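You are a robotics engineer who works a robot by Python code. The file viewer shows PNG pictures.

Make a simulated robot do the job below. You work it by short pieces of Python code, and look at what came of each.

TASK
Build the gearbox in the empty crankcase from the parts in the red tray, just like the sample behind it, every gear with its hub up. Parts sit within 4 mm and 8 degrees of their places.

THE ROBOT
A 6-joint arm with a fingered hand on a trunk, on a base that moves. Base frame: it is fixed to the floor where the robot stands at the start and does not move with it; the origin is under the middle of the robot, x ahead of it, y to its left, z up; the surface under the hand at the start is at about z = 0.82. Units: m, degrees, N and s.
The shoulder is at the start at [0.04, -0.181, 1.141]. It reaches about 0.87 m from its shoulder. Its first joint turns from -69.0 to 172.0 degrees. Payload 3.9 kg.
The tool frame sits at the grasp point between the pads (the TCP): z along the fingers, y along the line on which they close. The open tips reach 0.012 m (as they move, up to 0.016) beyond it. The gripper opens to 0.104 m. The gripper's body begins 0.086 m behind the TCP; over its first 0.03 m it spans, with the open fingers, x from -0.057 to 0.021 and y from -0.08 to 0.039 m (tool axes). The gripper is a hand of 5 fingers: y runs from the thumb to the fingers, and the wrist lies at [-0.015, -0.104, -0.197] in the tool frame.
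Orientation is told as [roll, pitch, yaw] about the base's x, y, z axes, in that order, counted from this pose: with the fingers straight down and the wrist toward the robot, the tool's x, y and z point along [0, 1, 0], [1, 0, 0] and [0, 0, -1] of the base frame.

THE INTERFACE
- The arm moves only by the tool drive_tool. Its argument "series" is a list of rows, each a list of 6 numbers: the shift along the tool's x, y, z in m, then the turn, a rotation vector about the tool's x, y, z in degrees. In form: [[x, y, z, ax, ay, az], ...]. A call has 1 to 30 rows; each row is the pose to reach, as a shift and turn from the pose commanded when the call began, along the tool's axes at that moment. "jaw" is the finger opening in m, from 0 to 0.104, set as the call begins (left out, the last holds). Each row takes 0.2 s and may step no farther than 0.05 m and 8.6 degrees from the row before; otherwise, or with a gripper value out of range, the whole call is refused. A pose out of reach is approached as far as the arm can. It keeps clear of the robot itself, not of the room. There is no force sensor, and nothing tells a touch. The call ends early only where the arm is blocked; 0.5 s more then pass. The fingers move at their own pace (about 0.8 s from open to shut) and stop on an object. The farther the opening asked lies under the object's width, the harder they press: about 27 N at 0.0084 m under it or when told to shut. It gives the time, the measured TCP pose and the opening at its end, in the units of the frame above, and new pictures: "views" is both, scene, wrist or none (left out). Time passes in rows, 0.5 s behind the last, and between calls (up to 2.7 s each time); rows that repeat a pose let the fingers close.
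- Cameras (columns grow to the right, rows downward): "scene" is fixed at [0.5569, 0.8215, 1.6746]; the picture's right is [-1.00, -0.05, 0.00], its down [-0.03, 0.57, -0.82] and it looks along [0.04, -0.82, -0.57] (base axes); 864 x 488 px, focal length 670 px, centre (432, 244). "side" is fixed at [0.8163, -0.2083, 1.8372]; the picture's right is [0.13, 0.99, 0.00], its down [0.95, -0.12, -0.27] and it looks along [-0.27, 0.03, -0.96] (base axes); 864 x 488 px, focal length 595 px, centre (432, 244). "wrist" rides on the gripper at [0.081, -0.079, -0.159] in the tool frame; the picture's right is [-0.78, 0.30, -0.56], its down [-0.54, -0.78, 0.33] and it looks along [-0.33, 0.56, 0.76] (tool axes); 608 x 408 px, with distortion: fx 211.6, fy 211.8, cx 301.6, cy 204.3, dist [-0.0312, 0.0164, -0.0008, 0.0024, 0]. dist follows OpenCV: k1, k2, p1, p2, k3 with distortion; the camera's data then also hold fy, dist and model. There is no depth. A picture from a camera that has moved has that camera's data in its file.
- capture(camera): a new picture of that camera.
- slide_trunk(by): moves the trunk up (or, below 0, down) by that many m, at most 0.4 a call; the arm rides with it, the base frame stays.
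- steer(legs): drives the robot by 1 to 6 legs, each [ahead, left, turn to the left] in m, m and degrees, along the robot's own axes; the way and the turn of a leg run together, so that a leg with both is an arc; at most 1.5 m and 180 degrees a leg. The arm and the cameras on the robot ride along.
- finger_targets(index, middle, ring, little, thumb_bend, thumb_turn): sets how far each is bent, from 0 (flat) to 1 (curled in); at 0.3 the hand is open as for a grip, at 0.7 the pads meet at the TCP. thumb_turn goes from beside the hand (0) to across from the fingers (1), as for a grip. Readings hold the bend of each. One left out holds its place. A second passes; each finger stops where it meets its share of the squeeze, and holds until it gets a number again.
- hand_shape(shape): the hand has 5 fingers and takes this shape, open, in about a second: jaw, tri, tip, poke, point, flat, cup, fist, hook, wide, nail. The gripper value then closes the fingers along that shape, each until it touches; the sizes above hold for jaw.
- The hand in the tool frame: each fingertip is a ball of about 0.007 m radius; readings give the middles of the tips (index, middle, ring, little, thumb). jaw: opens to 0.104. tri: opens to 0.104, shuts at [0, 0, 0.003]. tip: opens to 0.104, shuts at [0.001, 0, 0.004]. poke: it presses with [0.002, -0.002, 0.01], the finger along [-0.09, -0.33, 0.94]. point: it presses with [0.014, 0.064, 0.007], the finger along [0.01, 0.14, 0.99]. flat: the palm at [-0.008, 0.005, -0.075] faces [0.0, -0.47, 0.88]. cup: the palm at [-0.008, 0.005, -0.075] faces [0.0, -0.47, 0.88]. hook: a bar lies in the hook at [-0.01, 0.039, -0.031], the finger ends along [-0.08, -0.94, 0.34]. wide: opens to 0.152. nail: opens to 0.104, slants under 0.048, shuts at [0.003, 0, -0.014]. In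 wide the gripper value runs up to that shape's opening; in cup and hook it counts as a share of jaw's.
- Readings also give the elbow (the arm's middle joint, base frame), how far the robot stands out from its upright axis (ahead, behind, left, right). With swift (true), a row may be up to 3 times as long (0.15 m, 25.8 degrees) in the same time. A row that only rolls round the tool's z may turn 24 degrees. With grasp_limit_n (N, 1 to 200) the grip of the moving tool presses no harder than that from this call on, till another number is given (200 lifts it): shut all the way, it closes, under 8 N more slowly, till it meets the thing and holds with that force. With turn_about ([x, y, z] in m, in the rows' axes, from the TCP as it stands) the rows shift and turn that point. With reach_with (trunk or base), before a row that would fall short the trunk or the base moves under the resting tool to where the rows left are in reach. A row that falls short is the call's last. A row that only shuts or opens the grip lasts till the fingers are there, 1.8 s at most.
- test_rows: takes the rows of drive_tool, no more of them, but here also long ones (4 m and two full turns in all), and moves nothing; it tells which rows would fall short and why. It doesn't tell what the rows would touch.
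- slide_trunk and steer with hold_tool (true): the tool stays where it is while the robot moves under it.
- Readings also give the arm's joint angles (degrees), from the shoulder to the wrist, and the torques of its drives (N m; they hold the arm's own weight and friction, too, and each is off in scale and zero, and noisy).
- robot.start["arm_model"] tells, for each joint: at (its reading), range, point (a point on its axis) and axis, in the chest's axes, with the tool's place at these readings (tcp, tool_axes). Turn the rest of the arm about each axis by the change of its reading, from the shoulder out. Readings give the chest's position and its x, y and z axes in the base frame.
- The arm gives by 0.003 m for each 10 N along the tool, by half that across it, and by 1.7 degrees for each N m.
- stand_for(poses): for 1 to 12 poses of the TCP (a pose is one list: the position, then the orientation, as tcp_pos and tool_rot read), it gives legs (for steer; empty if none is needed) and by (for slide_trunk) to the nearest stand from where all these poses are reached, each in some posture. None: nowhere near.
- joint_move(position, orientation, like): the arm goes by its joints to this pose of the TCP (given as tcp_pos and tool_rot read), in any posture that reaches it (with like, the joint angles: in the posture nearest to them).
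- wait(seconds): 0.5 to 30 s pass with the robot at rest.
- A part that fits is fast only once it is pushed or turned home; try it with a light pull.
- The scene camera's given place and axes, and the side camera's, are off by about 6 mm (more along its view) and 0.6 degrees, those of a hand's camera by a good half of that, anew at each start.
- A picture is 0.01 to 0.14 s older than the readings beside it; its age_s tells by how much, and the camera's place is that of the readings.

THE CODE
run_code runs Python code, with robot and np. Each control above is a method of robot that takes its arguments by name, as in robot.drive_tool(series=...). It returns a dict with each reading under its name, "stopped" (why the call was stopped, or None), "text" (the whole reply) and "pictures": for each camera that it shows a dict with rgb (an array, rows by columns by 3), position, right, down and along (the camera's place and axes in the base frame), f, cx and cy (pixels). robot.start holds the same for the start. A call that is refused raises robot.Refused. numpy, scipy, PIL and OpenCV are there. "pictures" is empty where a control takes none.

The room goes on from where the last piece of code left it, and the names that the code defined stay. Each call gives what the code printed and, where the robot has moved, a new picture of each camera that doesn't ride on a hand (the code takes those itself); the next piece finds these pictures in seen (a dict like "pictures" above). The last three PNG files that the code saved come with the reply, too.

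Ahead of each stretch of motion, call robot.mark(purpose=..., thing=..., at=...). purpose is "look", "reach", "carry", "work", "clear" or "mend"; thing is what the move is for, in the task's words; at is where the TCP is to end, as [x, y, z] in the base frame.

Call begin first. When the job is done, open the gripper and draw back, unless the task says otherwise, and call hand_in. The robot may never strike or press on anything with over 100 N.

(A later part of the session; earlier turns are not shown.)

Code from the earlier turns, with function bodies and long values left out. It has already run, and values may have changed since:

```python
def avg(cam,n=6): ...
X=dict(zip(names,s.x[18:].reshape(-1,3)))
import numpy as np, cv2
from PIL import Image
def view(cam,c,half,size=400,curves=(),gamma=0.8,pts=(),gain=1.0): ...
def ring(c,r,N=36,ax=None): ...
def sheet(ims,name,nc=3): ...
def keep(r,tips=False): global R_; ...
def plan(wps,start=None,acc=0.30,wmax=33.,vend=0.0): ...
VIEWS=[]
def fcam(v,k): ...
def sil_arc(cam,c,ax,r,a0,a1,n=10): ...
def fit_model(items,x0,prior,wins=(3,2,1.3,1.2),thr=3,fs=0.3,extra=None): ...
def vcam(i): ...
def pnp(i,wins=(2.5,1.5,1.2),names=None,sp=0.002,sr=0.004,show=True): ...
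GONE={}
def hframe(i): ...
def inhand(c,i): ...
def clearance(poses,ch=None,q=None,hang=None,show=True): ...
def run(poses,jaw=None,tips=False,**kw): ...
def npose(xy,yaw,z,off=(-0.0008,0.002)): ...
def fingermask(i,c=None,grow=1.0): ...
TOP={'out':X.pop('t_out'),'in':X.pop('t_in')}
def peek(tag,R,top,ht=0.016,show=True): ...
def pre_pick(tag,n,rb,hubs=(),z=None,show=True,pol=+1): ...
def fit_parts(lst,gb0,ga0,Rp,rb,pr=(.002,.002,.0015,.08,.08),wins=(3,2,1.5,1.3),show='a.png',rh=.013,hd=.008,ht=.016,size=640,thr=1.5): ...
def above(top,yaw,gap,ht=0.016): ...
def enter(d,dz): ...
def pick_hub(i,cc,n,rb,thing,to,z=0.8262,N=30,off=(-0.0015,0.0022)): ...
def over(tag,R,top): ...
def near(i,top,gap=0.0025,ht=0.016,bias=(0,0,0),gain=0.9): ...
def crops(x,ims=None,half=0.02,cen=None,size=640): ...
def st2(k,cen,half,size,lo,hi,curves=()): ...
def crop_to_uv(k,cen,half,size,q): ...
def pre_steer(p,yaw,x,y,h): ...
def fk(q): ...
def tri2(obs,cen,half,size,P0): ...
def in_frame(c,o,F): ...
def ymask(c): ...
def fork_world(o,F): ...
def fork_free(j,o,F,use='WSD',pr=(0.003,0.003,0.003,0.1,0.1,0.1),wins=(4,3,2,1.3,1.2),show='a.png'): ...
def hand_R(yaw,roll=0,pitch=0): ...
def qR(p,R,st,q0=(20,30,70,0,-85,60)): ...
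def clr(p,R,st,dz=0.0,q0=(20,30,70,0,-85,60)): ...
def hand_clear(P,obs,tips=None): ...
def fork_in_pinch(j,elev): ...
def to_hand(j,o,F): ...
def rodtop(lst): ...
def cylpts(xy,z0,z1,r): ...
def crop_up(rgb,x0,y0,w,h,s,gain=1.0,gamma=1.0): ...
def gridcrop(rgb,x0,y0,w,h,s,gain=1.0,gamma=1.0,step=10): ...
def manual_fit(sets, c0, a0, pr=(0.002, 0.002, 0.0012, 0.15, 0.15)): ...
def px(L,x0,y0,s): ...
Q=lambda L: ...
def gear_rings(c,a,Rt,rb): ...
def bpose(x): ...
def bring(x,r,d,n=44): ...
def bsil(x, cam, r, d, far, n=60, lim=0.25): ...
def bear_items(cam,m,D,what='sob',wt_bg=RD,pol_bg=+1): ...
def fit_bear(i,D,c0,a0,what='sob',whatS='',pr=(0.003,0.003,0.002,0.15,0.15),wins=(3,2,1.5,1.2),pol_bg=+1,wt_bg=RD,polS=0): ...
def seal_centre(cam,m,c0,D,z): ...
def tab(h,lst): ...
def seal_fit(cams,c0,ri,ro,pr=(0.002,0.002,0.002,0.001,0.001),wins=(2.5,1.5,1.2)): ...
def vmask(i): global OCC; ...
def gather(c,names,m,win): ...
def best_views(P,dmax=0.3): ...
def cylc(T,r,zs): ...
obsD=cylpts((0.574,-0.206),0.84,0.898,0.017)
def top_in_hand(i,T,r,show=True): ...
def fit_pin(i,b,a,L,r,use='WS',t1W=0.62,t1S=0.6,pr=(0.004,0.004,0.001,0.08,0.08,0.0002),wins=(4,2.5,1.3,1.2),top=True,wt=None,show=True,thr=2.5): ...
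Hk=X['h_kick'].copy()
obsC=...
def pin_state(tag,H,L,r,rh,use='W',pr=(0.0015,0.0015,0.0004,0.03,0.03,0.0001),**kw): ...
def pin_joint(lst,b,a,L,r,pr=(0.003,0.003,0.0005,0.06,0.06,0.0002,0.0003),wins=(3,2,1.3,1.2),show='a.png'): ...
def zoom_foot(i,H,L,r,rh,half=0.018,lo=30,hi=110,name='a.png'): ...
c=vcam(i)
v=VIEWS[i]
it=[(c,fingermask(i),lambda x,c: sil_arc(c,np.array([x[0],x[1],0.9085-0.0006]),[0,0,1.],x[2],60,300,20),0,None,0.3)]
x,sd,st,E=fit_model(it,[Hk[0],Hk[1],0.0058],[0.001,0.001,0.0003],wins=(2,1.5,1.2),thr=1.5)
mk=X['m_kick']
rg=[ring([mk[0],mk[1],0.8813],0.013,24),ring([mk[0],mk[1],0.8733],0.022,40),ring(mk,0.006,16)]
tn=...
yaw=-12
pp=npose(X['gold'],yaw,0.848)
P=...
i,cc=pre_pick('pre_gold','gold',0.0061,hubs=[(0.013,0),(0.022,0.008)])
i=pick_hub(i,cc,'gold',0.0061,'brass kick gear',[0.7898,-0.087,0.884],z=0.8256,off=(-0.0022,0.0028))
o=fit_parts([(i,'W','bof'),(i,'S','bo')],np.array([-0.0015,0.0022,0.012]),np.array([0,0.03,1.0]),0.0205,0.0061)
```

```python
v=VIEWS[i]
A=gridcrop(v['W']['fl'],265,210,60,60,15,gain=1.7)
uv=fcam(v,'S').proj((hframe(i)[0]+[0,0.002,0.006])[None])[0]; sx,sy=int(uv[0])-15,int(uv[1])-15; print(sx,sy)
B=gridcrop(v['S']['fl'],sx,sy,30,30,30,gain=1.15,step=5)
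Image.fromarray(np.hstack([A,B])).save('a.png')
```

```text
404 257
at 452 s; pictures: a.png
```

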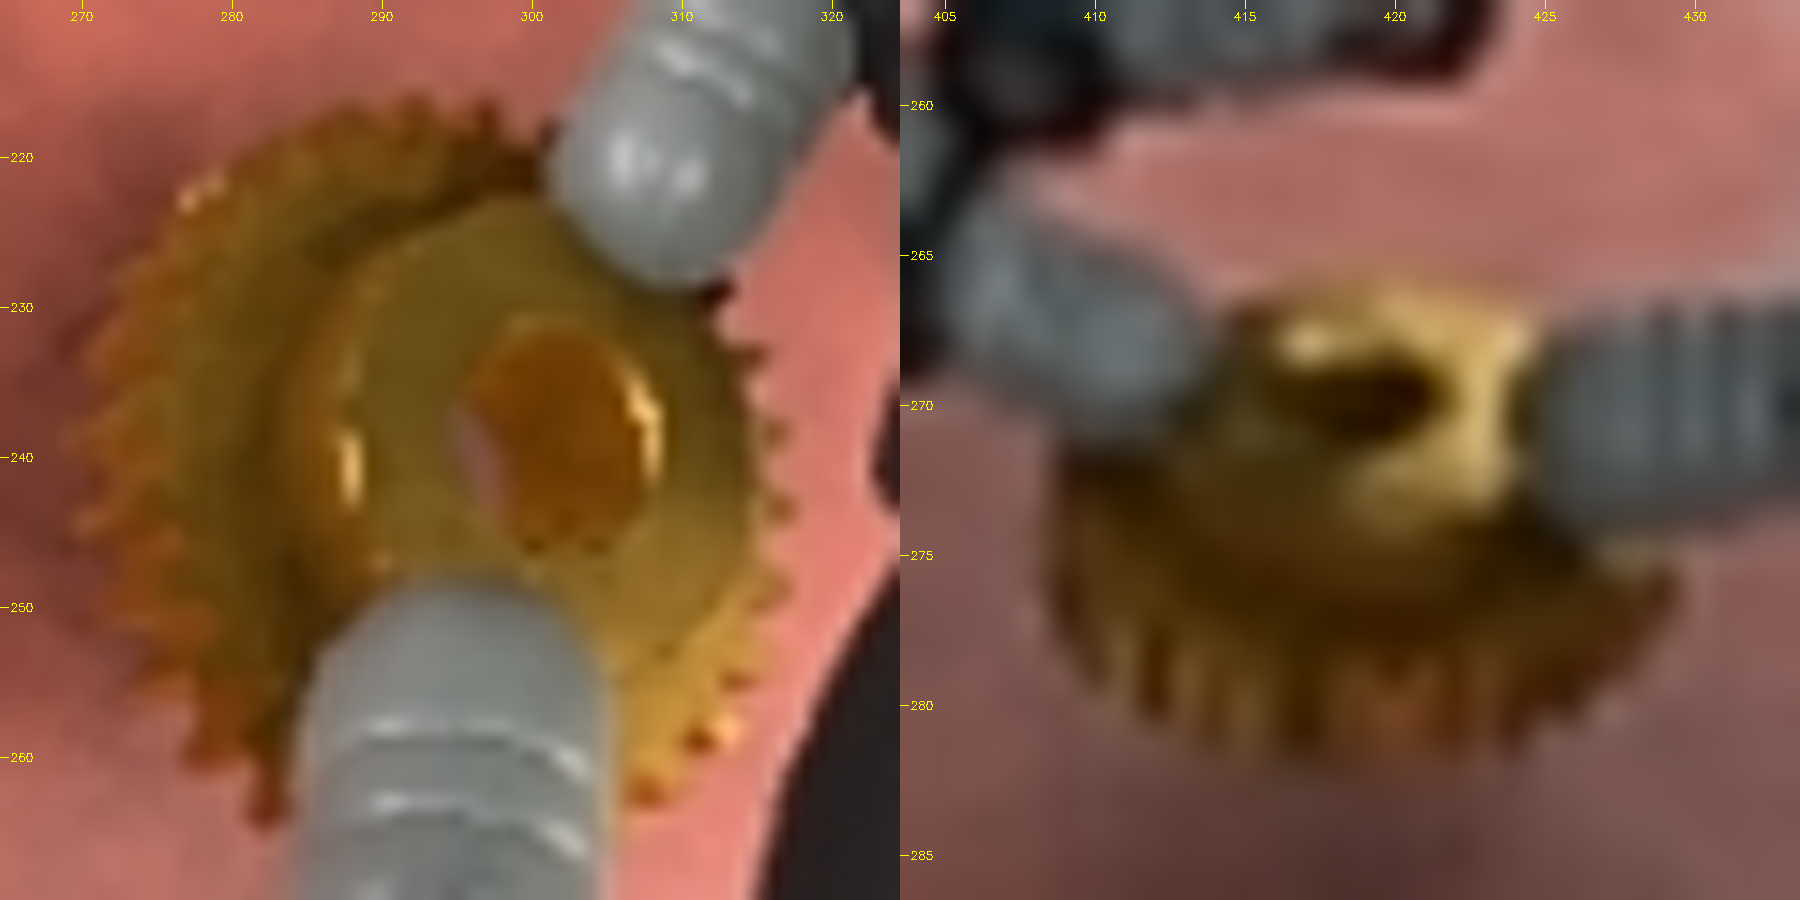

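```python
cw=inhand(vcam(i),i); cs=inhand(fcam(v,'S'),i)
Q=lambda L: px(L,265,210,15); QS=lambda L: px(np.array(L)-[900,0],sx,sy,30)
sets=[(cw,Q([(345,460),(352,350),(400,250),(500,197),(735,360),(755,460),(740,570),(668,655),(375,565)]),0.0128,0,0.4),
(cw,Q([(550,325),(610,350),(645,410),(652,470),(630,530),(560,560),(490,525),(455,440),(480,355)]),0.0061,0,0.35),
(cw,Q([(470,410),(497,450),(510,510)]),0.0061,0.016,0.35),
(cw,Q([(765,355),(792,432),(797,510),(790,592),(770,662),(742,735),(690,795),(490,100),(420,92)]),0.0217,0.008,0.6),
(cw,Q([(80,352),(66,435),(70,520),(92,608),(130,692),(188,765),(255,828)]),0.0217,0.016,0.6),
(cs,QS([(1270,390),(1355,345),(1450,385),(1370,445)]),0.0061,0,0.5),
(cs,QS([(1300,285),(1400,272),(1480,285)]),0.013,0,0.5),
(cs,QS([(1045,590),(1085,680),(1150,725),(1240,755),(1340,768),(1450,762),(1560,728),(1640,665),(1680,590)]),0.0213,0.016,0.4)]
c,a=manual_fit(sets,np.array([-0.0012,0.003,0.012]),np.array([0,0.03,1]))
sheet([view(k,c-0.006*a,0.032,640,gear_rings(c,a,0.0217,0.0061),gain=1.4) for k in (cw,cs)],'a.png',2)
```

```text
c mm [-2.49  5.19 14.63] tilt [-3.37  2.04] sd [0.22 0.23 0.41] [0.72 0.61] [np.float64(1.04), np.float64(0.79), np.float64(0.42), np.float64(0.67), np.float64(0.32), np.float64(0.97), np.float64(0.8), np.float64(1.18)] [np.float64(-0.85), np.float64(-0.63), np.float64(-0.05), np.float64(0.45), np.float64(0.09), np.float64(0.01), np.float64(-0.76), np.float64(0.27)]
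at 452 s; pictures: a.png
```

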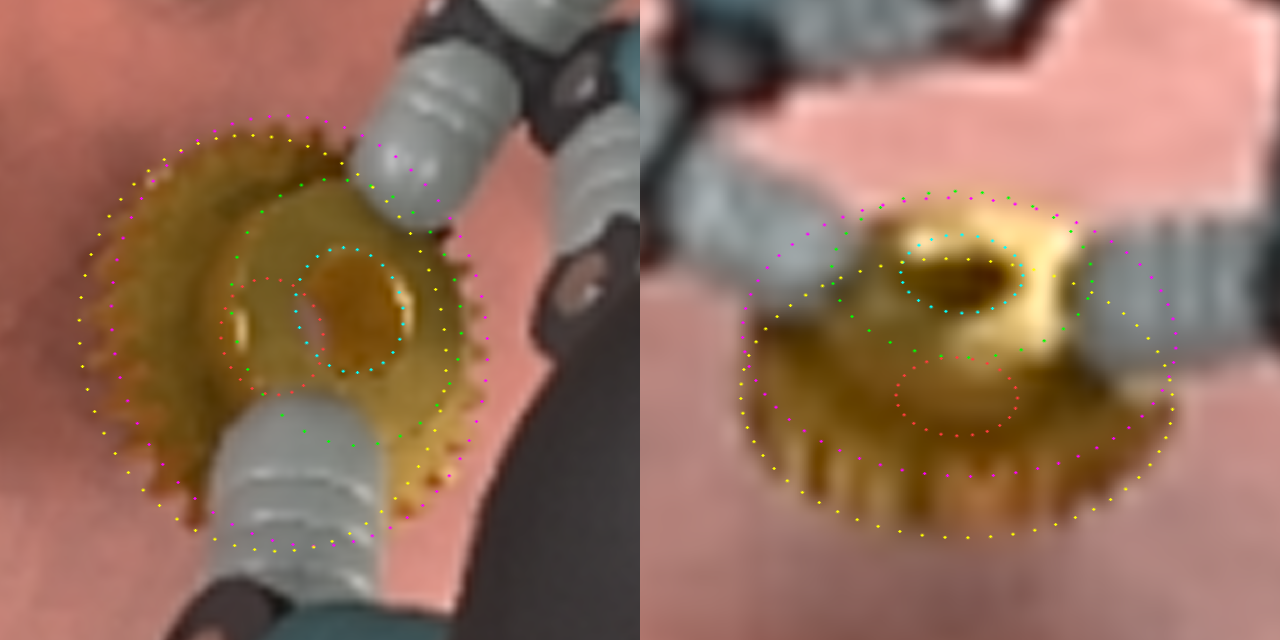

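```python
gb=np.array([-0.00147,0.00414,0.0126]); ga=a
pa,Ra=above(TOP['kick'],0,0.009); print(pa)
P=plan([(np.array([0.675,-0.255,0.895]),-10,0.15,0.035),(np.array([0.772,-0.15,0.938]),-2,0.16,0.03),(np.array([pa[0],pa[1]-0.012,0.932]),Ra,0.08,0.008),(pa,Ra,0.05)],acc=0.2)
clearance(P); print(hand_clear(P,obsD,tn)); print(hand_clear(P+[(np.array([pa[0],pa[1],0.884]),Ra)],obsC,tn))
for p,R in P: print(np.round(p,3),end=' ')
```

```text
[ 0.7905 -0.0885  0.9207]
rows 14 err 0.0 qmin [ -6.  17.  49.   2. -71.  21.] qmax [ 46.  41.  95.  14. -63.  53.] qend [ 46.  17.  49.   2. -64.  22.] near {}
[(0.027, 10), (0.03, 6), (0.036, 6), (0.045, 5), (0.061, 5), (0.081, 5), (0.105, 5), (0.131, 5), (0.152, 5), (0.166, 5), (0.177, 5), (0.186, 5), (0.189, 5), (0.191, 5)]
[(0.151, 8), (0.147, 8), (0.143, 8), (0.137, 8), (0.12, 4), (0.1, 4), (0.086, 5), (0.077, 5), (0.073, 5), (0.071, 5), (0.06, 0), (0.048, 0), (0.038, 0), (0.034, 4), (0.024, 4)]
[ 0.635 -0.271  0.851] [ 0.644 -0.267  0.861] [ 0.657 -0.262  0.875] [ 0.676 -0.25   0.892] [ 0.697 -0.232  0.905] [ 0.717 -0.21   0.914] [ 0.737 -0.188  0.922] [ 0.757 -0.166  0.931] [ 0.771 -0.146  0.935] [ 0.78  -0.129  0.935] [ 0.785 -0.114  0.934] [ 0.79  -0.101  0.931] [ 0.791 -0.092  0.924] [ 0.791 -0.089  0.921]
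at 452 s; pictures: none, as the robot has not moved
```

```python
run(P,tips=True)
i=over('over_gold',0.022,TOP['kick']); pnp(i); v=VIEWS[i]
A=gridcrop(v['W']['fl'],265,210,60,60,15,gain=1.7)
uv=fcam(v,'S').proj((hframe(i)[0]+[0,0.002,0.006])[None])[0]; sx,sy=int(uv[0])-18,int(uv[1])-18; print(sx,sy)
B=gridcrop(v['S']['fl'],sx,sy,36,36,25,gain=1.15,step=5)
Image.fromarray(np.hstack([A,B])).save('a.png')
```

```text
t 455.3 tcp [0.7899, -0.0894, 0.9206] [1.9, 3.2, 0.3] w 0.0177 stop None q [44.8, 17.5, 52.0, 2.2, -65.0, 21.8] base [0.0263, -0.0355, 30.6] chest z 1.3092
bend [0.72, 1.0, 1.0, 1.0, 0.5, 1.0] tips [[0.0021, 0.0169, -0.0128], [-0.0094, -0.0022, -0.0591], [-0.0252, -0.0043, -0.0662], [-0.0372, -0.0047, -0.0694], [0.0008, -0.0191, -0.0134]]
  off cmd mm [-0.6 -0.9 -0.1] deg [-0.14 -0.17  0.25]
  view 178 over_gold settled [ 0.7896 -0.0877  0.9196] [1.85 3.26 0.34] off cmd mm [-0.9  0.8 -1.1]
  real [ 0.7898 -0.0885  0.9197] -cmd mm [-0.7  0.  -1. ] bottom-top mm [-0.69  0.01  8.03] axis [-0.1  0.2] torq [20.85, 5.75, -0.74, 7.91, -1.08, 0.84, 0.09]
  pnp 178 mm [ 0.24 -0.79  0.12] deg [ 0.03  0.03 -0.12] sd [0.09 0.04 0.15] {'h_drum': (28, 0.12), 'ringA': (32, 0.12), 'ringB': (32, 0.08), 'bLp': (32, 0.17), 'bSp': (31, 0.52)}
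306 281
at 455 s; pictures: scene, side, b.png, a.png
```

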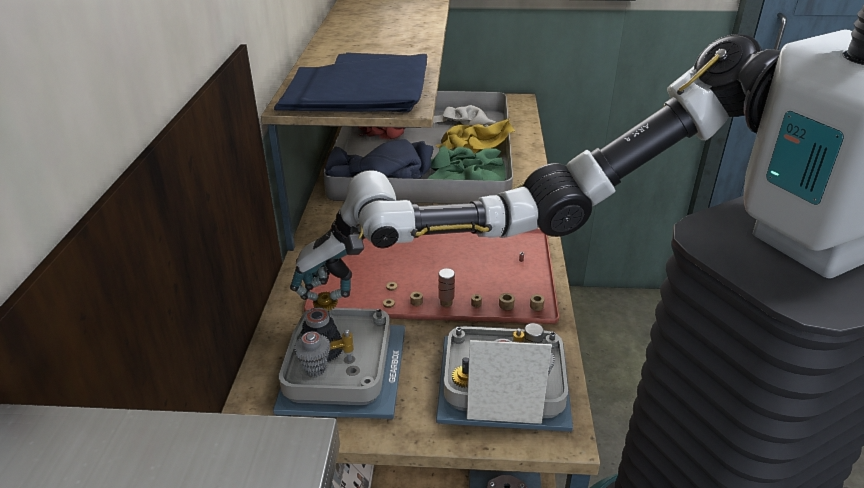

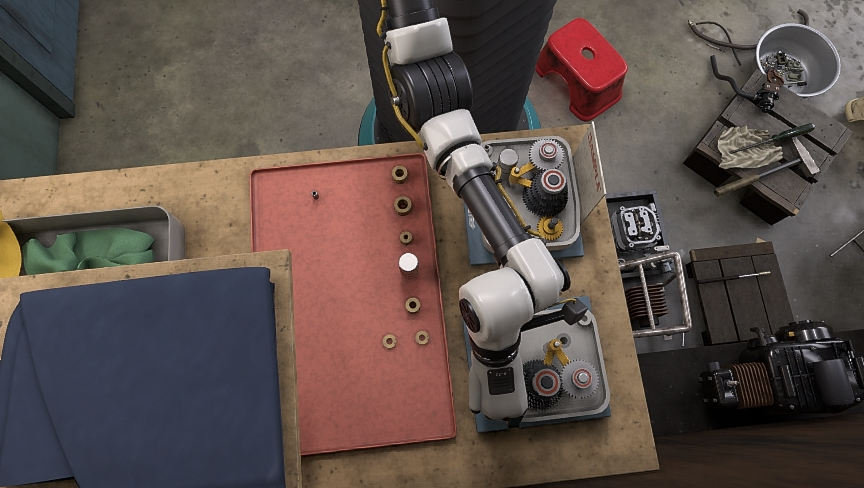

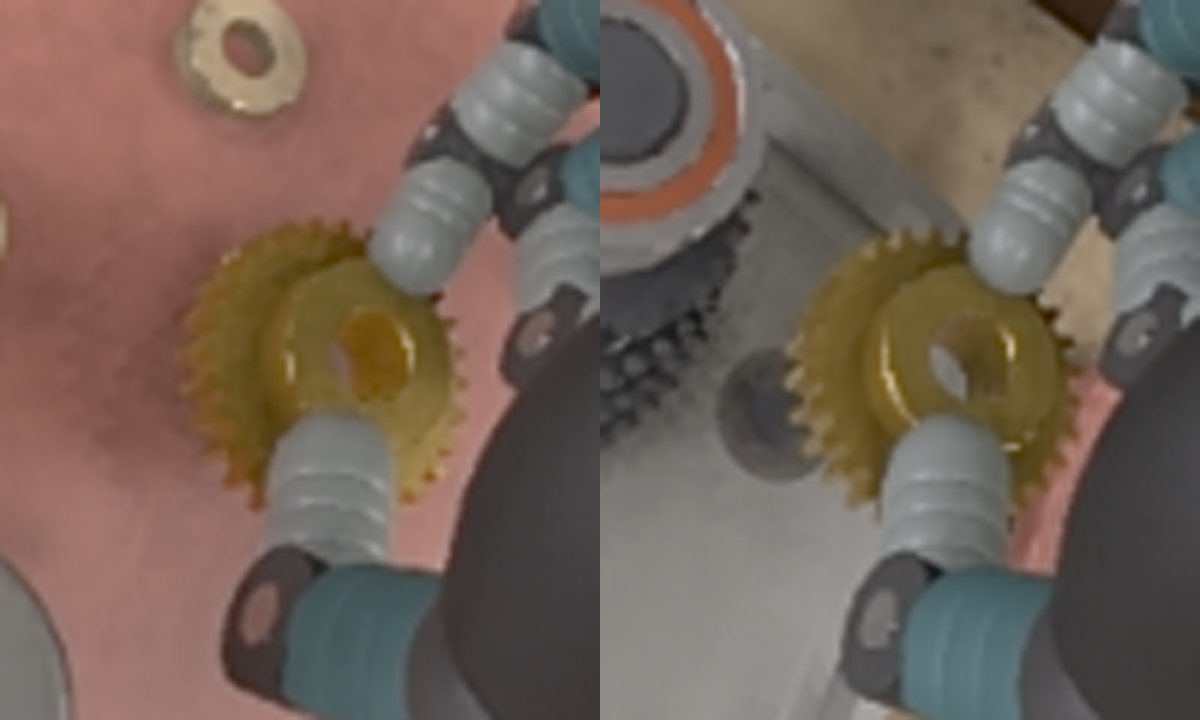

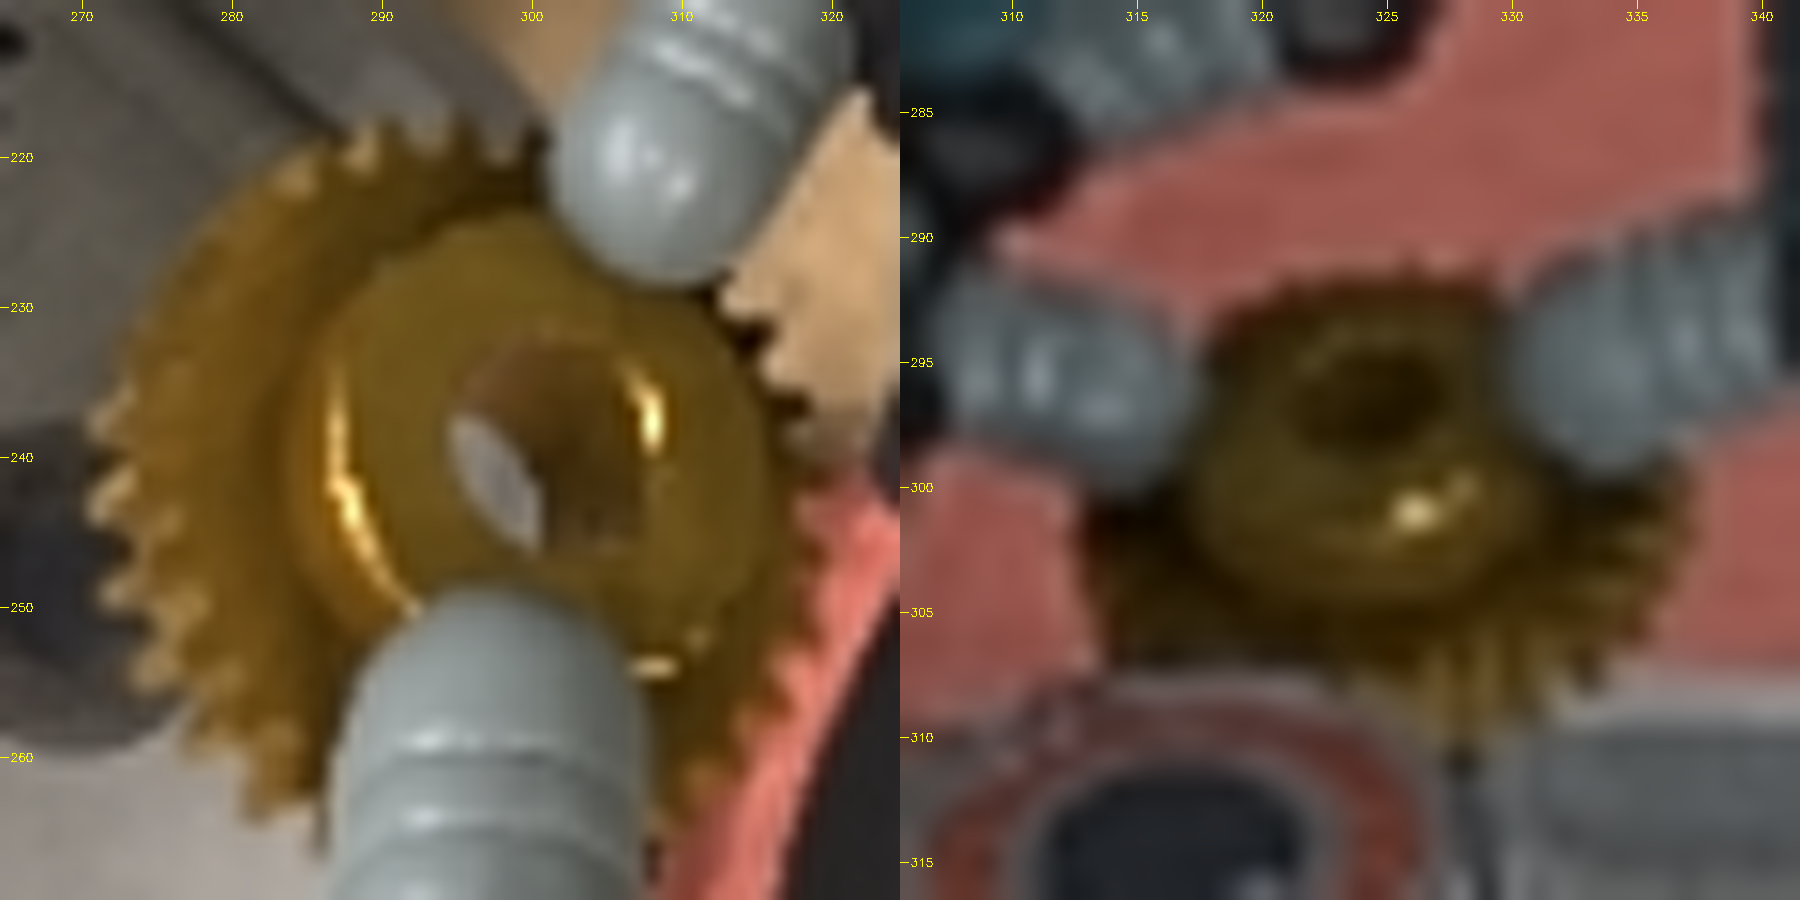

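```python
cw=inhand(vcam(i),i); cs=inhand(fcam(v,'S'),i)
Q=lambda L: px(L,265,210,15); QS=lambda L: px(np.array(L)-[900,0],sx,sy,25)
sets=[(cw,Q([(338,420),(348,505),(385,580),(420,235),(500,208),(735,360),(765,470),(745,580),(697,638),(655,668)]),0.0128,0,0.4),
(cw,Q([(555,340),(620,360),(652,420),(655,490),(625,545),(545,560),(490,525),(450,450),(470,380)]),0.0061,0,0.35),
(cw,Q([(470,415),(505,445),(535,495),(543,545)]),0.0061,0.016,0.35),
(cw,Q([(775,325),(812,405),(828,482),(828,570),(815,645),(785,722),(745,790),(530,130),(460,120),(385,120)]),0.0217,0.008,0.6),
(cw,Q([(88,428),(88,515),(100,600),(133,685),(180,755),(245,820)]),0.0217,0.016,0.6),
(cs,QS([(1295,415),(1370,350),(1445,390),(1365,458)]),0.0059,0,0.4),
(cs,QS([(1270,275),(1340,262),(1410,256),(1480,265),(1070,500),(1700,480)]),0.0213,0.008,0.4),
(cs,QS([(1095,650),(1660,630),(1600,690),(1540,725),(1470,745)]),0.0213,0.016,0.4)]
c,a=manual_fit(sets,np.array([-0.0014,0.0036,0.0124]),np.array([-0.05,0.07,1]),pr=(0.002,0.002,0.0008,0.15,0.15))
sheet([view(k,c-0.006*a,0.032,640,gear_rings(c,a,0.0217,0.0061),gain=1.4) for k in (cw,cs)],'a.png',2)
pt,RH=hframe(i); print(np.round((pt+RH@(c-0.016*a)-TOP['kick'])*1000,2),np.round(np.degrees(RH@a)[:2],2))
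```

```text
c mm [-2.26  4.53 13.72] tilt [-2.52  9.14] sd [0.2  0.21 0.37] [0.64 0.59] [np.float64(1.0), np.float64(0.85), np.float64(0.72), np.float64(0.68), np.float64(0.17), np.float64(0.93), np.float64(1.46), np.float64(1.58)] [np.float64(-0.4), np.float64(-0.41), np.float64(0.06), np.float64(0.46), np.float64(-0.01), np.float64(0.68), np.float64(-1.27), np.float64(0.51)]
[-1.63 -1.59  9.31] [0.75 7.16]
at 455 s; pictures: a.png
```

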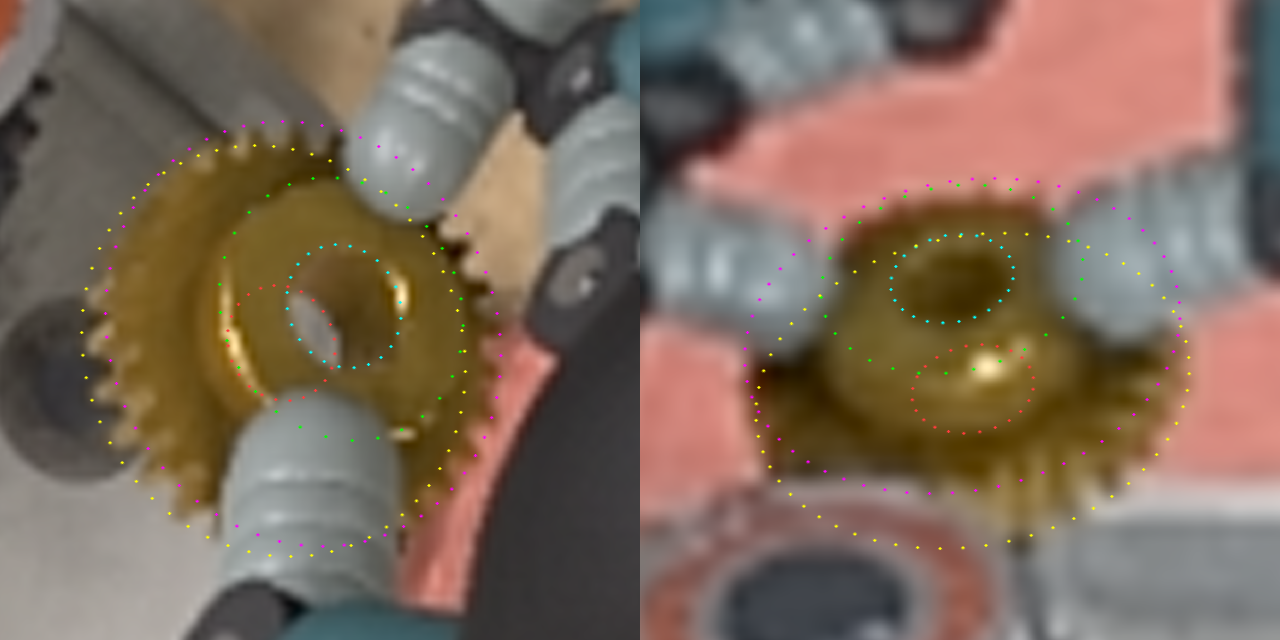

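```python
gb=np.array([-0.00193,0.0042,0.01307]); ga=a
near(i,TOP['kick'],gap=0.003,gain=0.95)
i=peek('near_gold',0.022,TOP['kick'])
```

```text
t 456.2 tcp [0.7908, -0.088, 0.9168] [9.0, 2.3, 0.7] w 0.0177 stop None q [42.5, 20.0, 54.4, 10.8, -62.5, 22.1] base [0.0263, -0.0355, 30.6] chest z 1.3092
  off cmd mm [-1.  -1.1  1.9] deg [ 0.15 -0.32  0.28]
  view 179 near_gold settled [ 0.7916 -0.0875  0.9156] [8.93 2.49 0.52] off cmd mm [-0.3 -0.6  0.7]
  real [ 0.7912 -0.0882  0.9151] -cmd mm [-0.6 -1.3  0.2] bottom-top mm [ 0.03 -1.35  4.2 ] axis [-0.   0.2] torq [20.11, 6.44, -0.7, 8.09, -0.96, 0.85, 0.1]
at 456 s; pictures: scene, side, b.png
```

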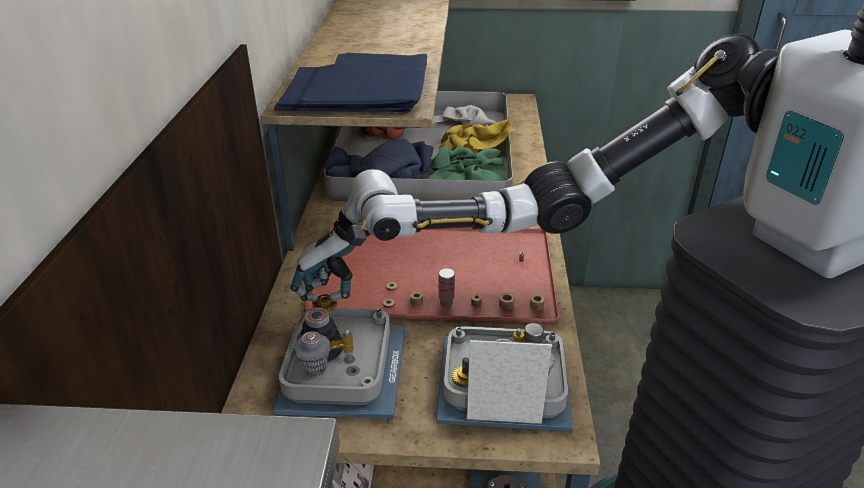

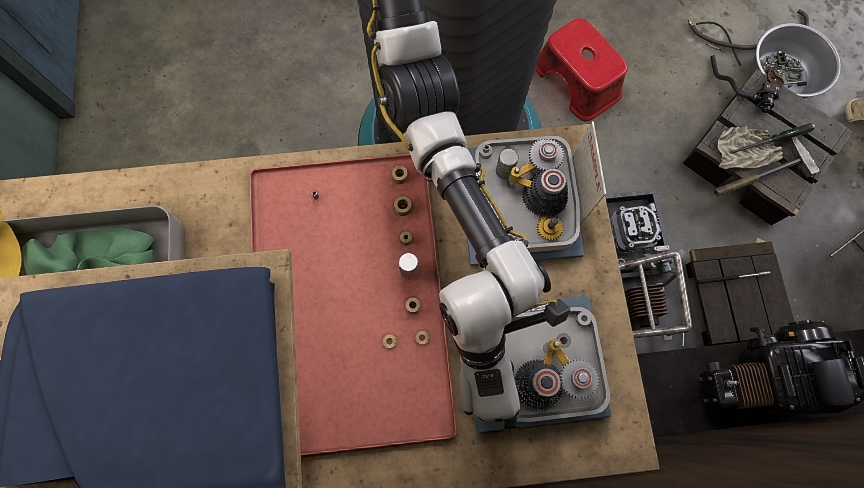

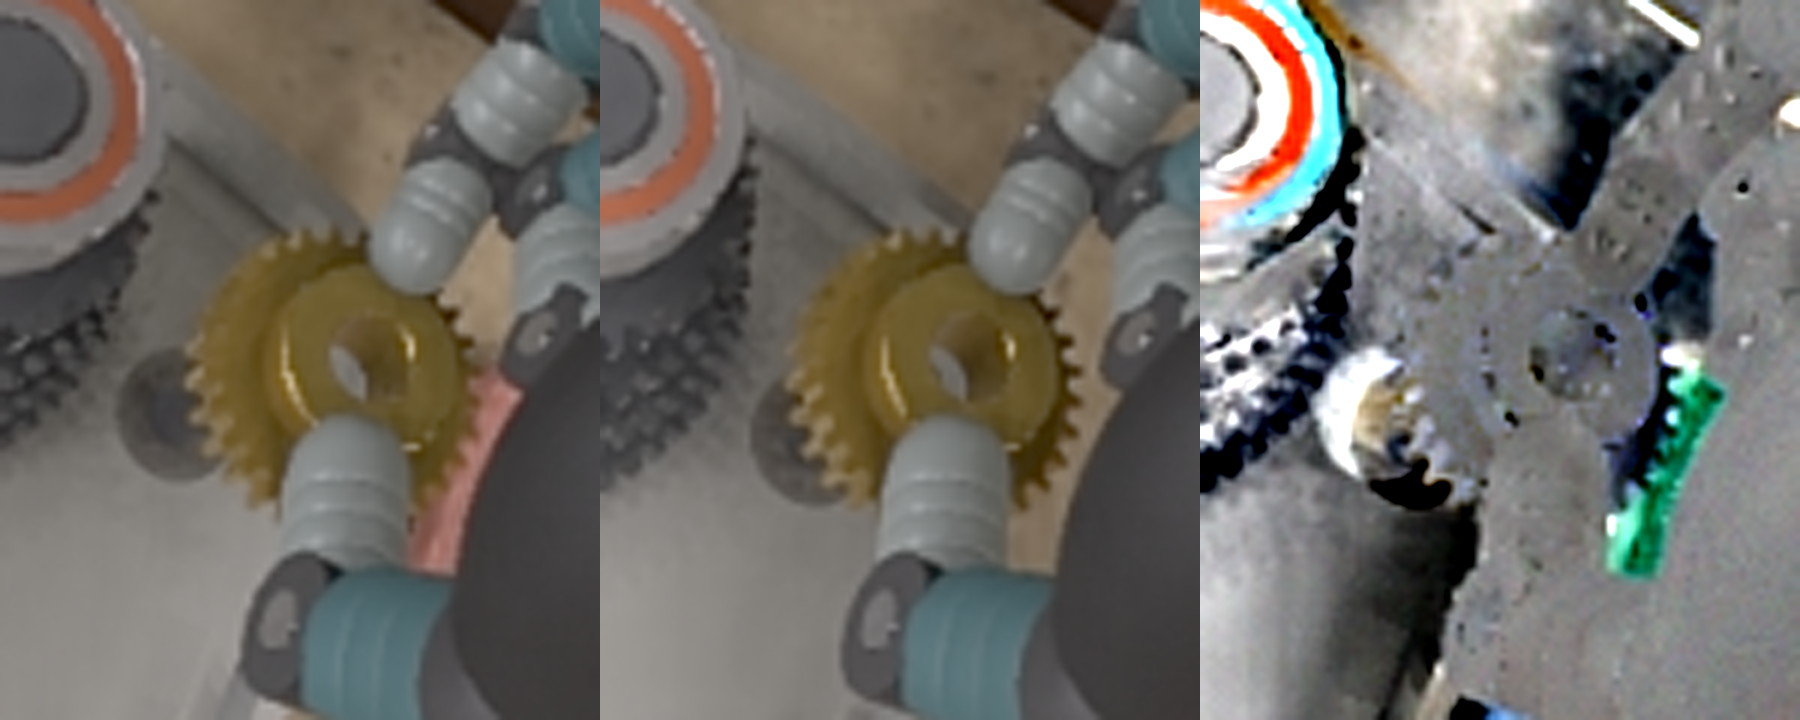

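```python
enter((0.0,0.0009),0.010)
i=peek('enter_gold',0.022,TOP['kick'])
```

```text
t 457.3 tcp [0.7938, -0.0879, 0.9142] [9.0, 2.2, 0.6] w 0.0177 stop None q [43.5, 19.9, 51.8, 10.8, -60.7, 21.6] base [0.0263, -0.0356, 30.6] chest z 1.3089
  off cmd mm [ 2.  -1.9  9.3] deg [ 0.15 -0.42  0.18]
  view 180 enter_gold settled [ 0.7943 -0.0882  0.9116] [9.07 2.25 0.56] off cmd mm [ 2.5 -2.2  6.8]
  real [ 0.794  -0.0881  0.9124] -cmd mm [ 2.2 -2.2  7.6] bottom-top mm [ 2.89 -1.26  1.57] axis [-0.3  0.1] torq [15.5, 4.28, -0.64, 4.04, -0.45, 0.38, -0.11]
at 457 s; pictures: scene, side, b.png
```

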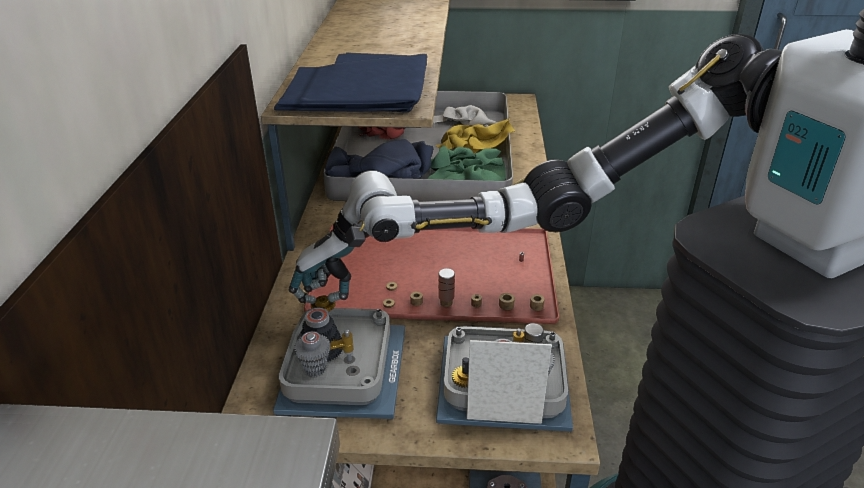

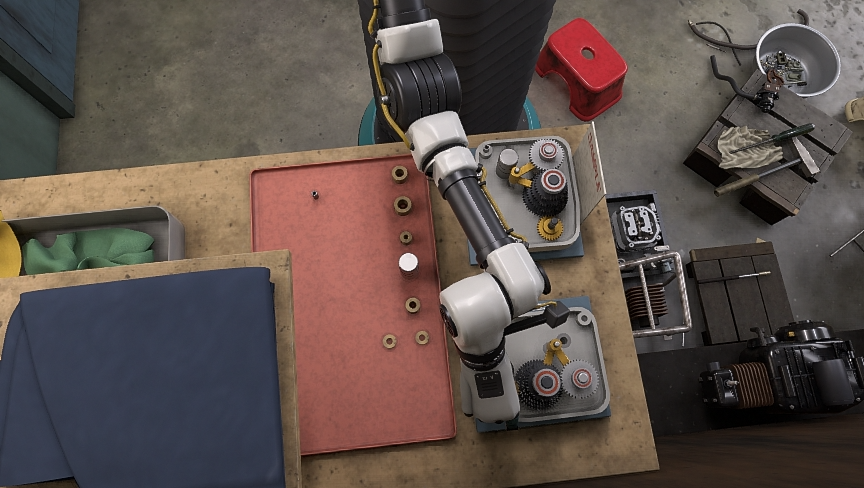

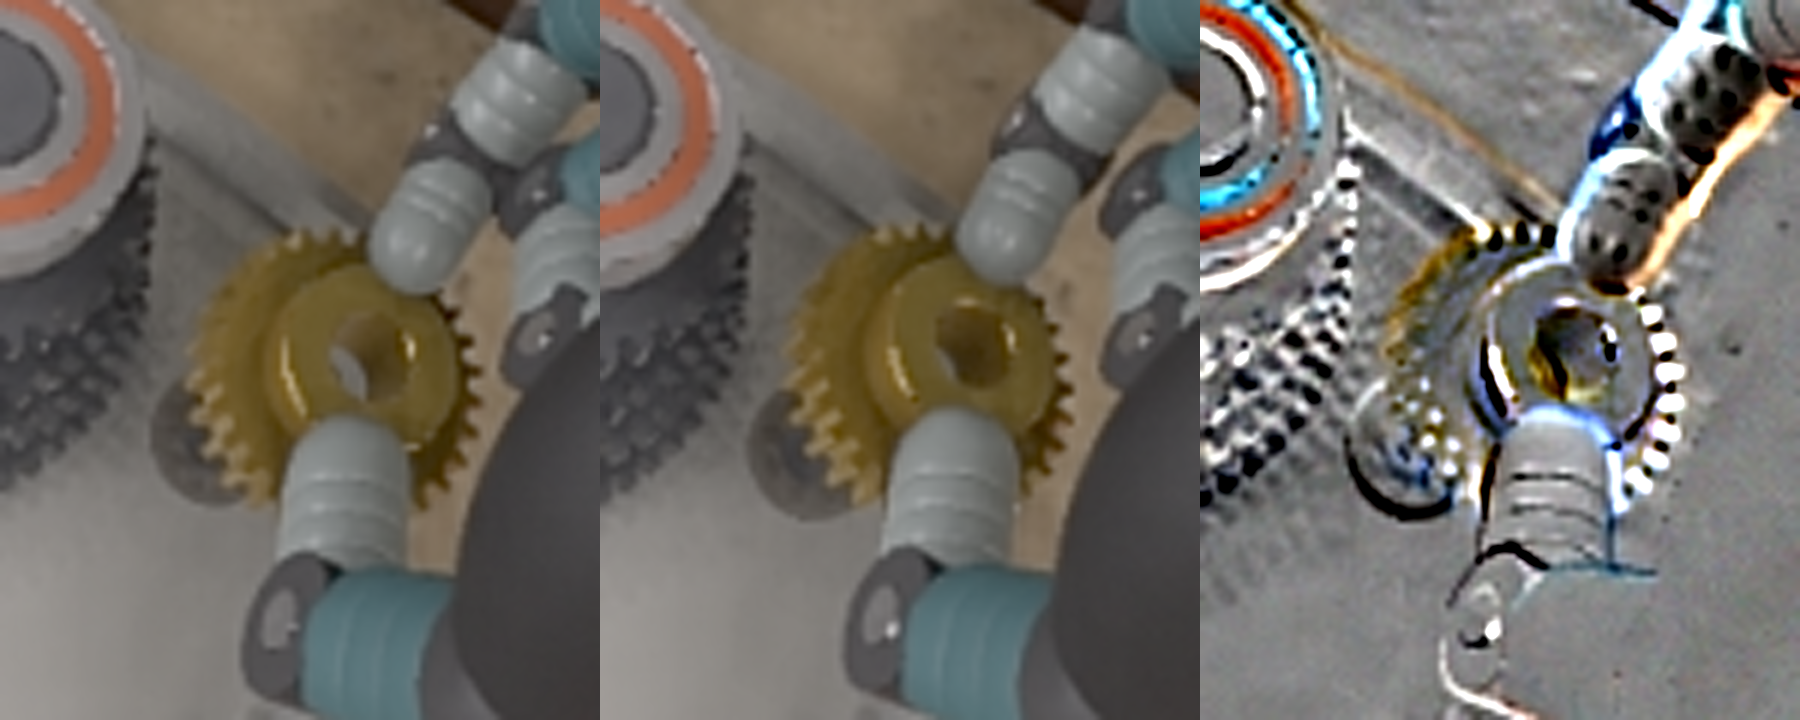

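```python
v=VIEWS[i]; v['S']=avg('scene',10); print(R_['fingertips'])
A=gridcrop(v['W']['fl'],265,210,60,60,15,gain=1.7)
sx,sy=306,283
B=gridcrop(v['S']['fl'],sx,sy,36,36,25,gain=1.3,step=5)
Image.fromarray(np.hstack([A,B])).save('a.png')
v9=VIEWS[179]
A=gridcrop(v9['W']['fl'],265,210,60,60,15,gain=1.7)
B=gridcrop(v9['S']['fl'],sx,sy,36,36,25,gain=1.3,step=5)
Image.fromarray(np.hstack([A,B])).save('b.png')
```

```text
[[0.0039, 0.0169, -0.0121], [-0.0094, -0.0022, -0.0591], [-0.0252, -0.0043, -0.0662], [-0.0372, -0.0047, -0.0694], [0.0004, -0.0174, -0.0145]]
at 457 s; pictures: a.png, b.png
```

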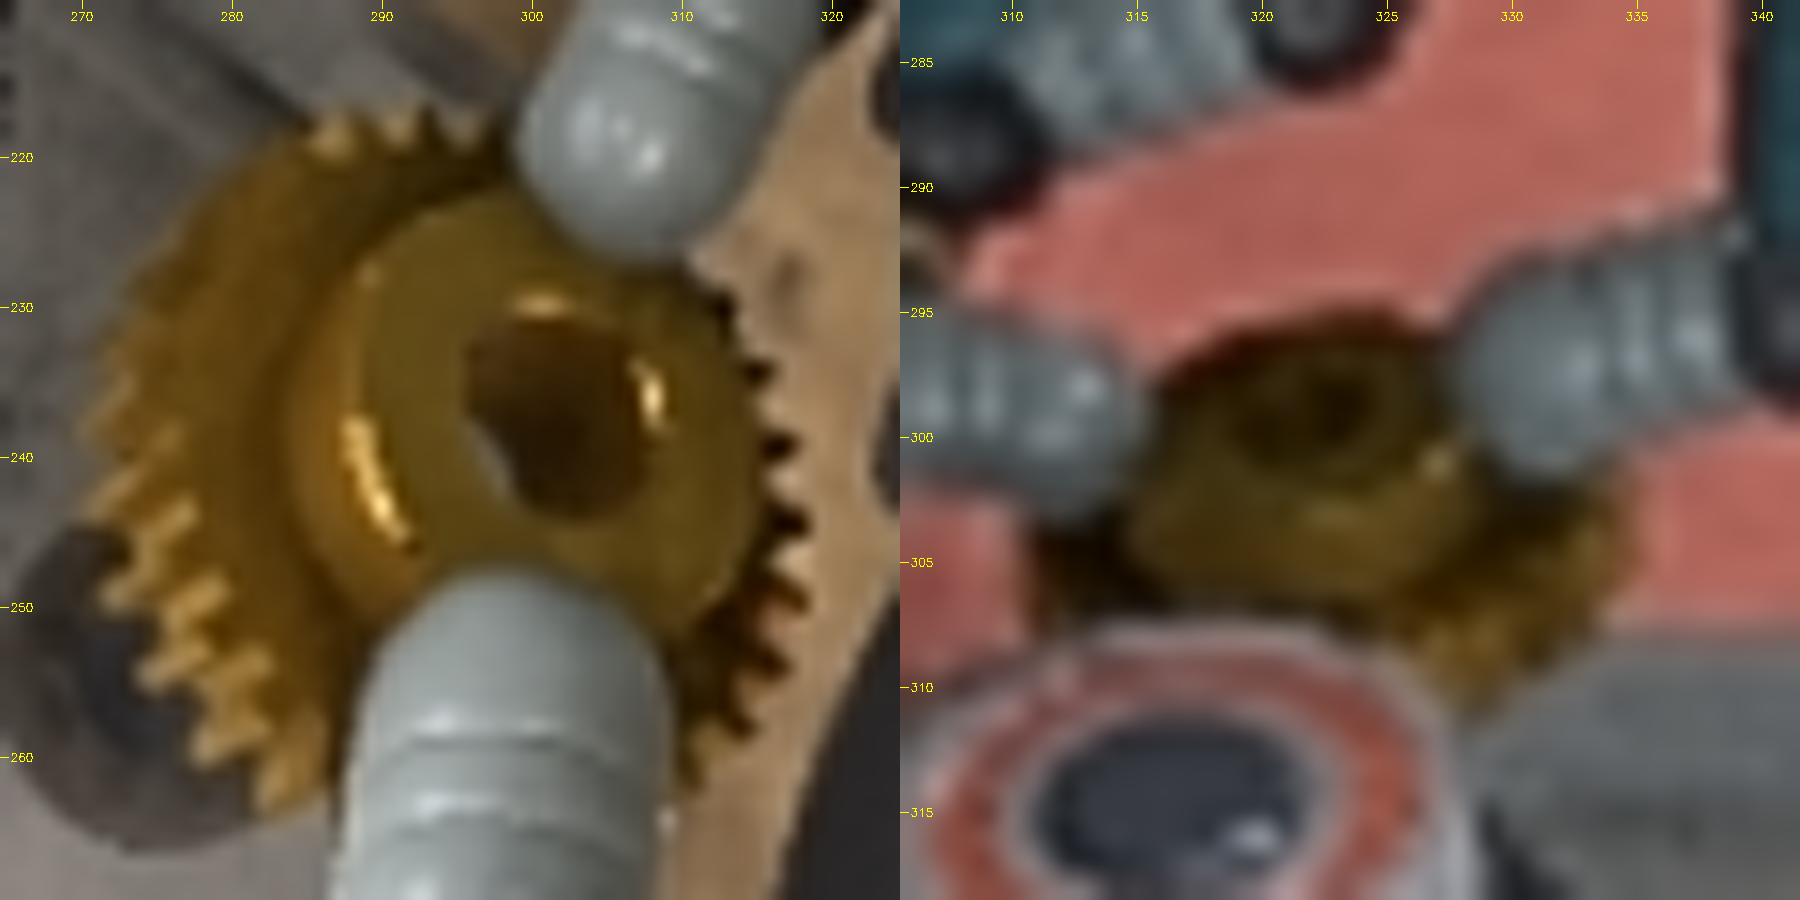

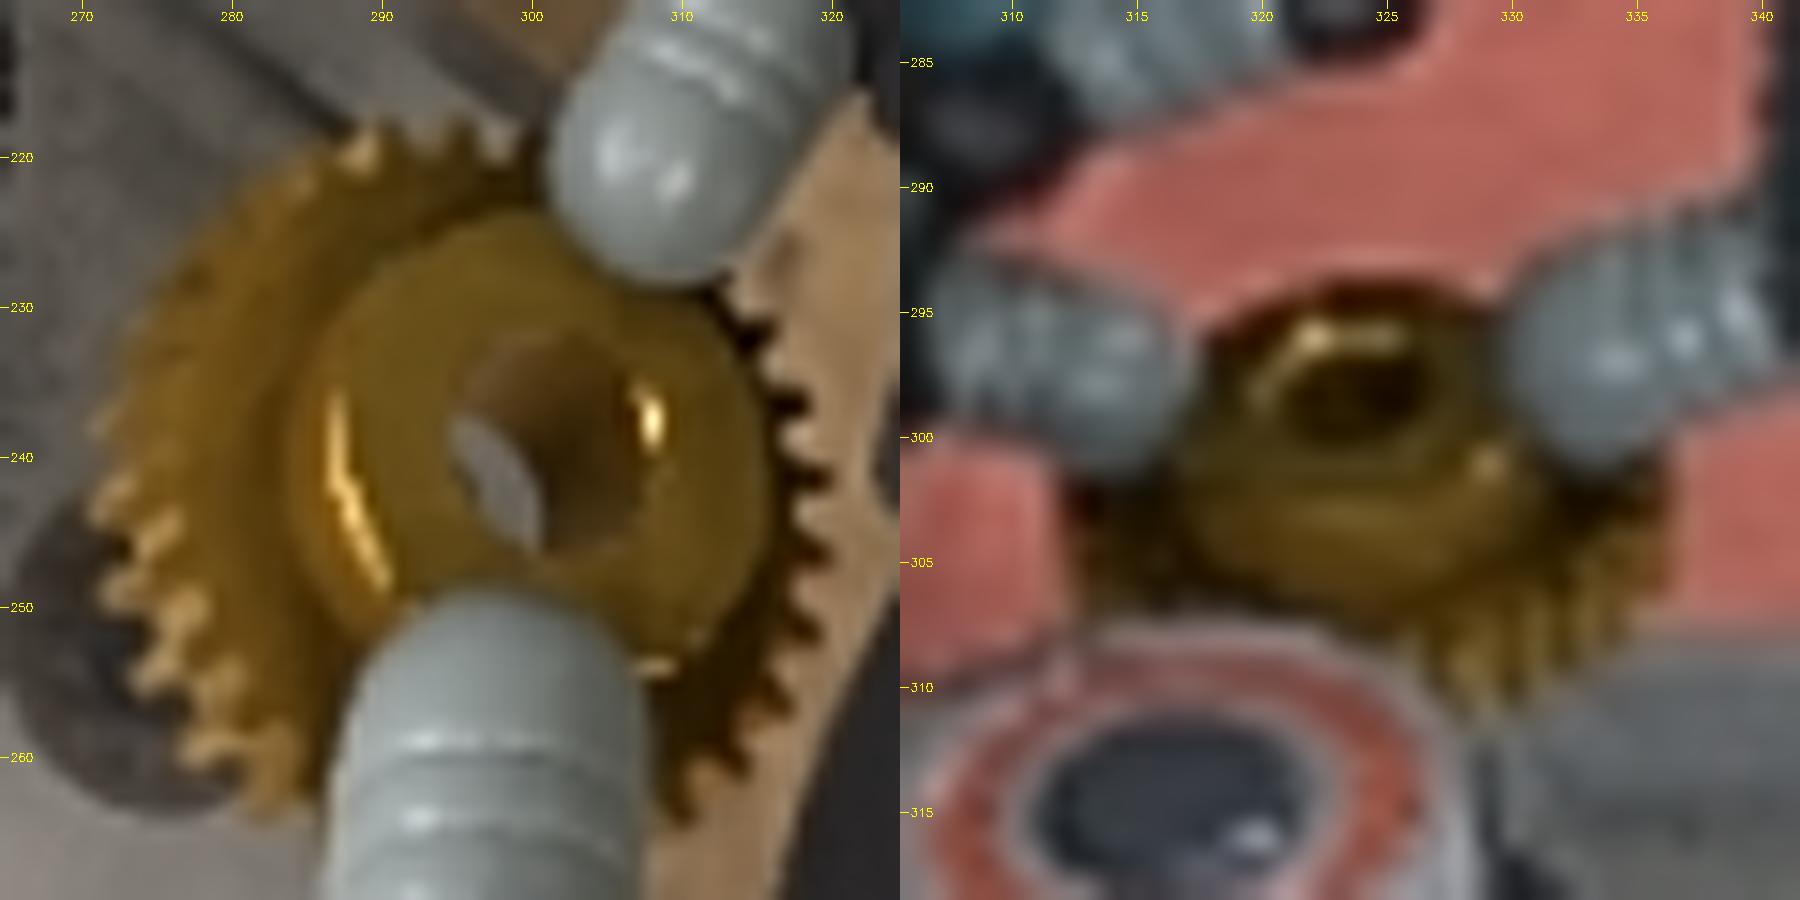

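```python
cw=inhand(vcam(i),i)
sets=[(cw,Q([(358,440),(380,505),(400,545),(368,275),(430,210),(500,188),(735,370),(757,450),(745,560),(710,612)]),0.0128,0,0.4),
(cw,Q([(540,308),(610,335),(652,395),(655,465),(625,515),(565,528),(500,490),(462,410),(475,340)]),0.0061,0,0.35),
(cw,Q([(478,430),(502,465),(515,500)]),0.0061,0.016,0.35),
(cw,Q([(738,300),(778,368),(800,445),(812,522),(810,600),(790,672),(755,738),(705,795),(500,108),(432,102),(365,105)]),0.0217,0.008,0.6),
(cw,Q([(82,425),(85,510),(100,598),(138,682),(195,758),(262,812)]),0.0217,0.016,0.6)]
pt,RH=hframe(i)
for z0 in (0.0105,0.0115,0.0125):
    c,a=manual_fit(sets,np.array([0,0.002,z0]),np.array([-0.02,0.03,1]),pr=(0.003,0.003,0.00005,0.15,0.15))
    bw=pt+RH@(c-0.016*a); aw=RH@a; d=TOP['kick']-bw
    print('   bottom-top',np.round(-d*1000,2),'axis',np.round(np.degrees(aw)[:2],2),'gap along axis',round(-(d@aw)*1000,2))
rg=[ring(TOP['kick'],0.006,24),ring(Hk,0.006,24),ring(Hk,0.012,30)]
c,a=manual_fit(sets,np.array([0,0.002,0.0115]),np.array([-0.02,0.03,1]),pr=(0.003,0.003,0.00005,0.15,0.15))
sheet([view(k,pt+[0,0,-0.005],0.04,700,[r_@RH.T+pt for r_ in gear_rings(c,a,0.0217,0.0061)]+rg[:1],gain=1.5) for k in (vcam(i),fcam(v,'S'))],'a.png',2)
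```

```text
c mm [ 0.89  3.39 10.52] tilt [2.95 6.33] sd [0.11 0.11 0.05] [0.7  0.68] [np.float64(1.58), np.float64(0.93), np.float64(0.77), np.float64(0.85), np.float64(0.8)] [np.float64(-1.17), np.float64(-0.77), np.float64(0.74), np.float64(-0.68), np.float64(-0.77)]
   bottom-top [ 4.1  -0.88 -1.1 ] axis [ 5.13 -2.63] gap along axis -0.68
c mm [ 0.4   3.87 11.51] tilt [3.05 6.1 ] sd [0.11 0.11 0.05] [0.7  0.67] [np.float64(1.4), np.float64(0.79), np.float64(0.62), np.float64(0.68), np.float64(0.49)] [np.float64(-0.98), np.float64(-0.66), np.float64(0.6), np.float64(-0.51), np.float64(-0.44)]
   bottom-top [ 3.61 -0.51 -0.02] axis [ 5.24 -2.86] gap along axis 0.34
c mm [-0.09  4.34 12.51] tilt [3.17 5.86] sd [0.11 0.11 0.05] [0.69 0.66] [np.float64(1.23), np.float64(0.65), np.float64(0.48), np.float64(0.51), np.float64(0.24)] [np.float64(-0.8), np.float64(-0.55), np.float64(0.45), np.float64(-0.35), np.float64(-0.11)]
   bottom-top [ 3.13 -0.14  1.07] axis [ 5.35 -3.08] gap along axis 1.36
c mm [ 0.4   3.87 11.51] tilt [3.05 6.1 ] sd [0.11 0.11 0.05] [0.7  0.67] [np.float64(1.4), np.float64(0.79), np.float64(0.62), np.float64(0.68), np.float64(0.49)] [np.float64(-0.98), np.float64(-0.66), np.float64(0.6), np.float64(-0.51), np.float64(-0.44)]
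at 457 s; pictures: a.png
```

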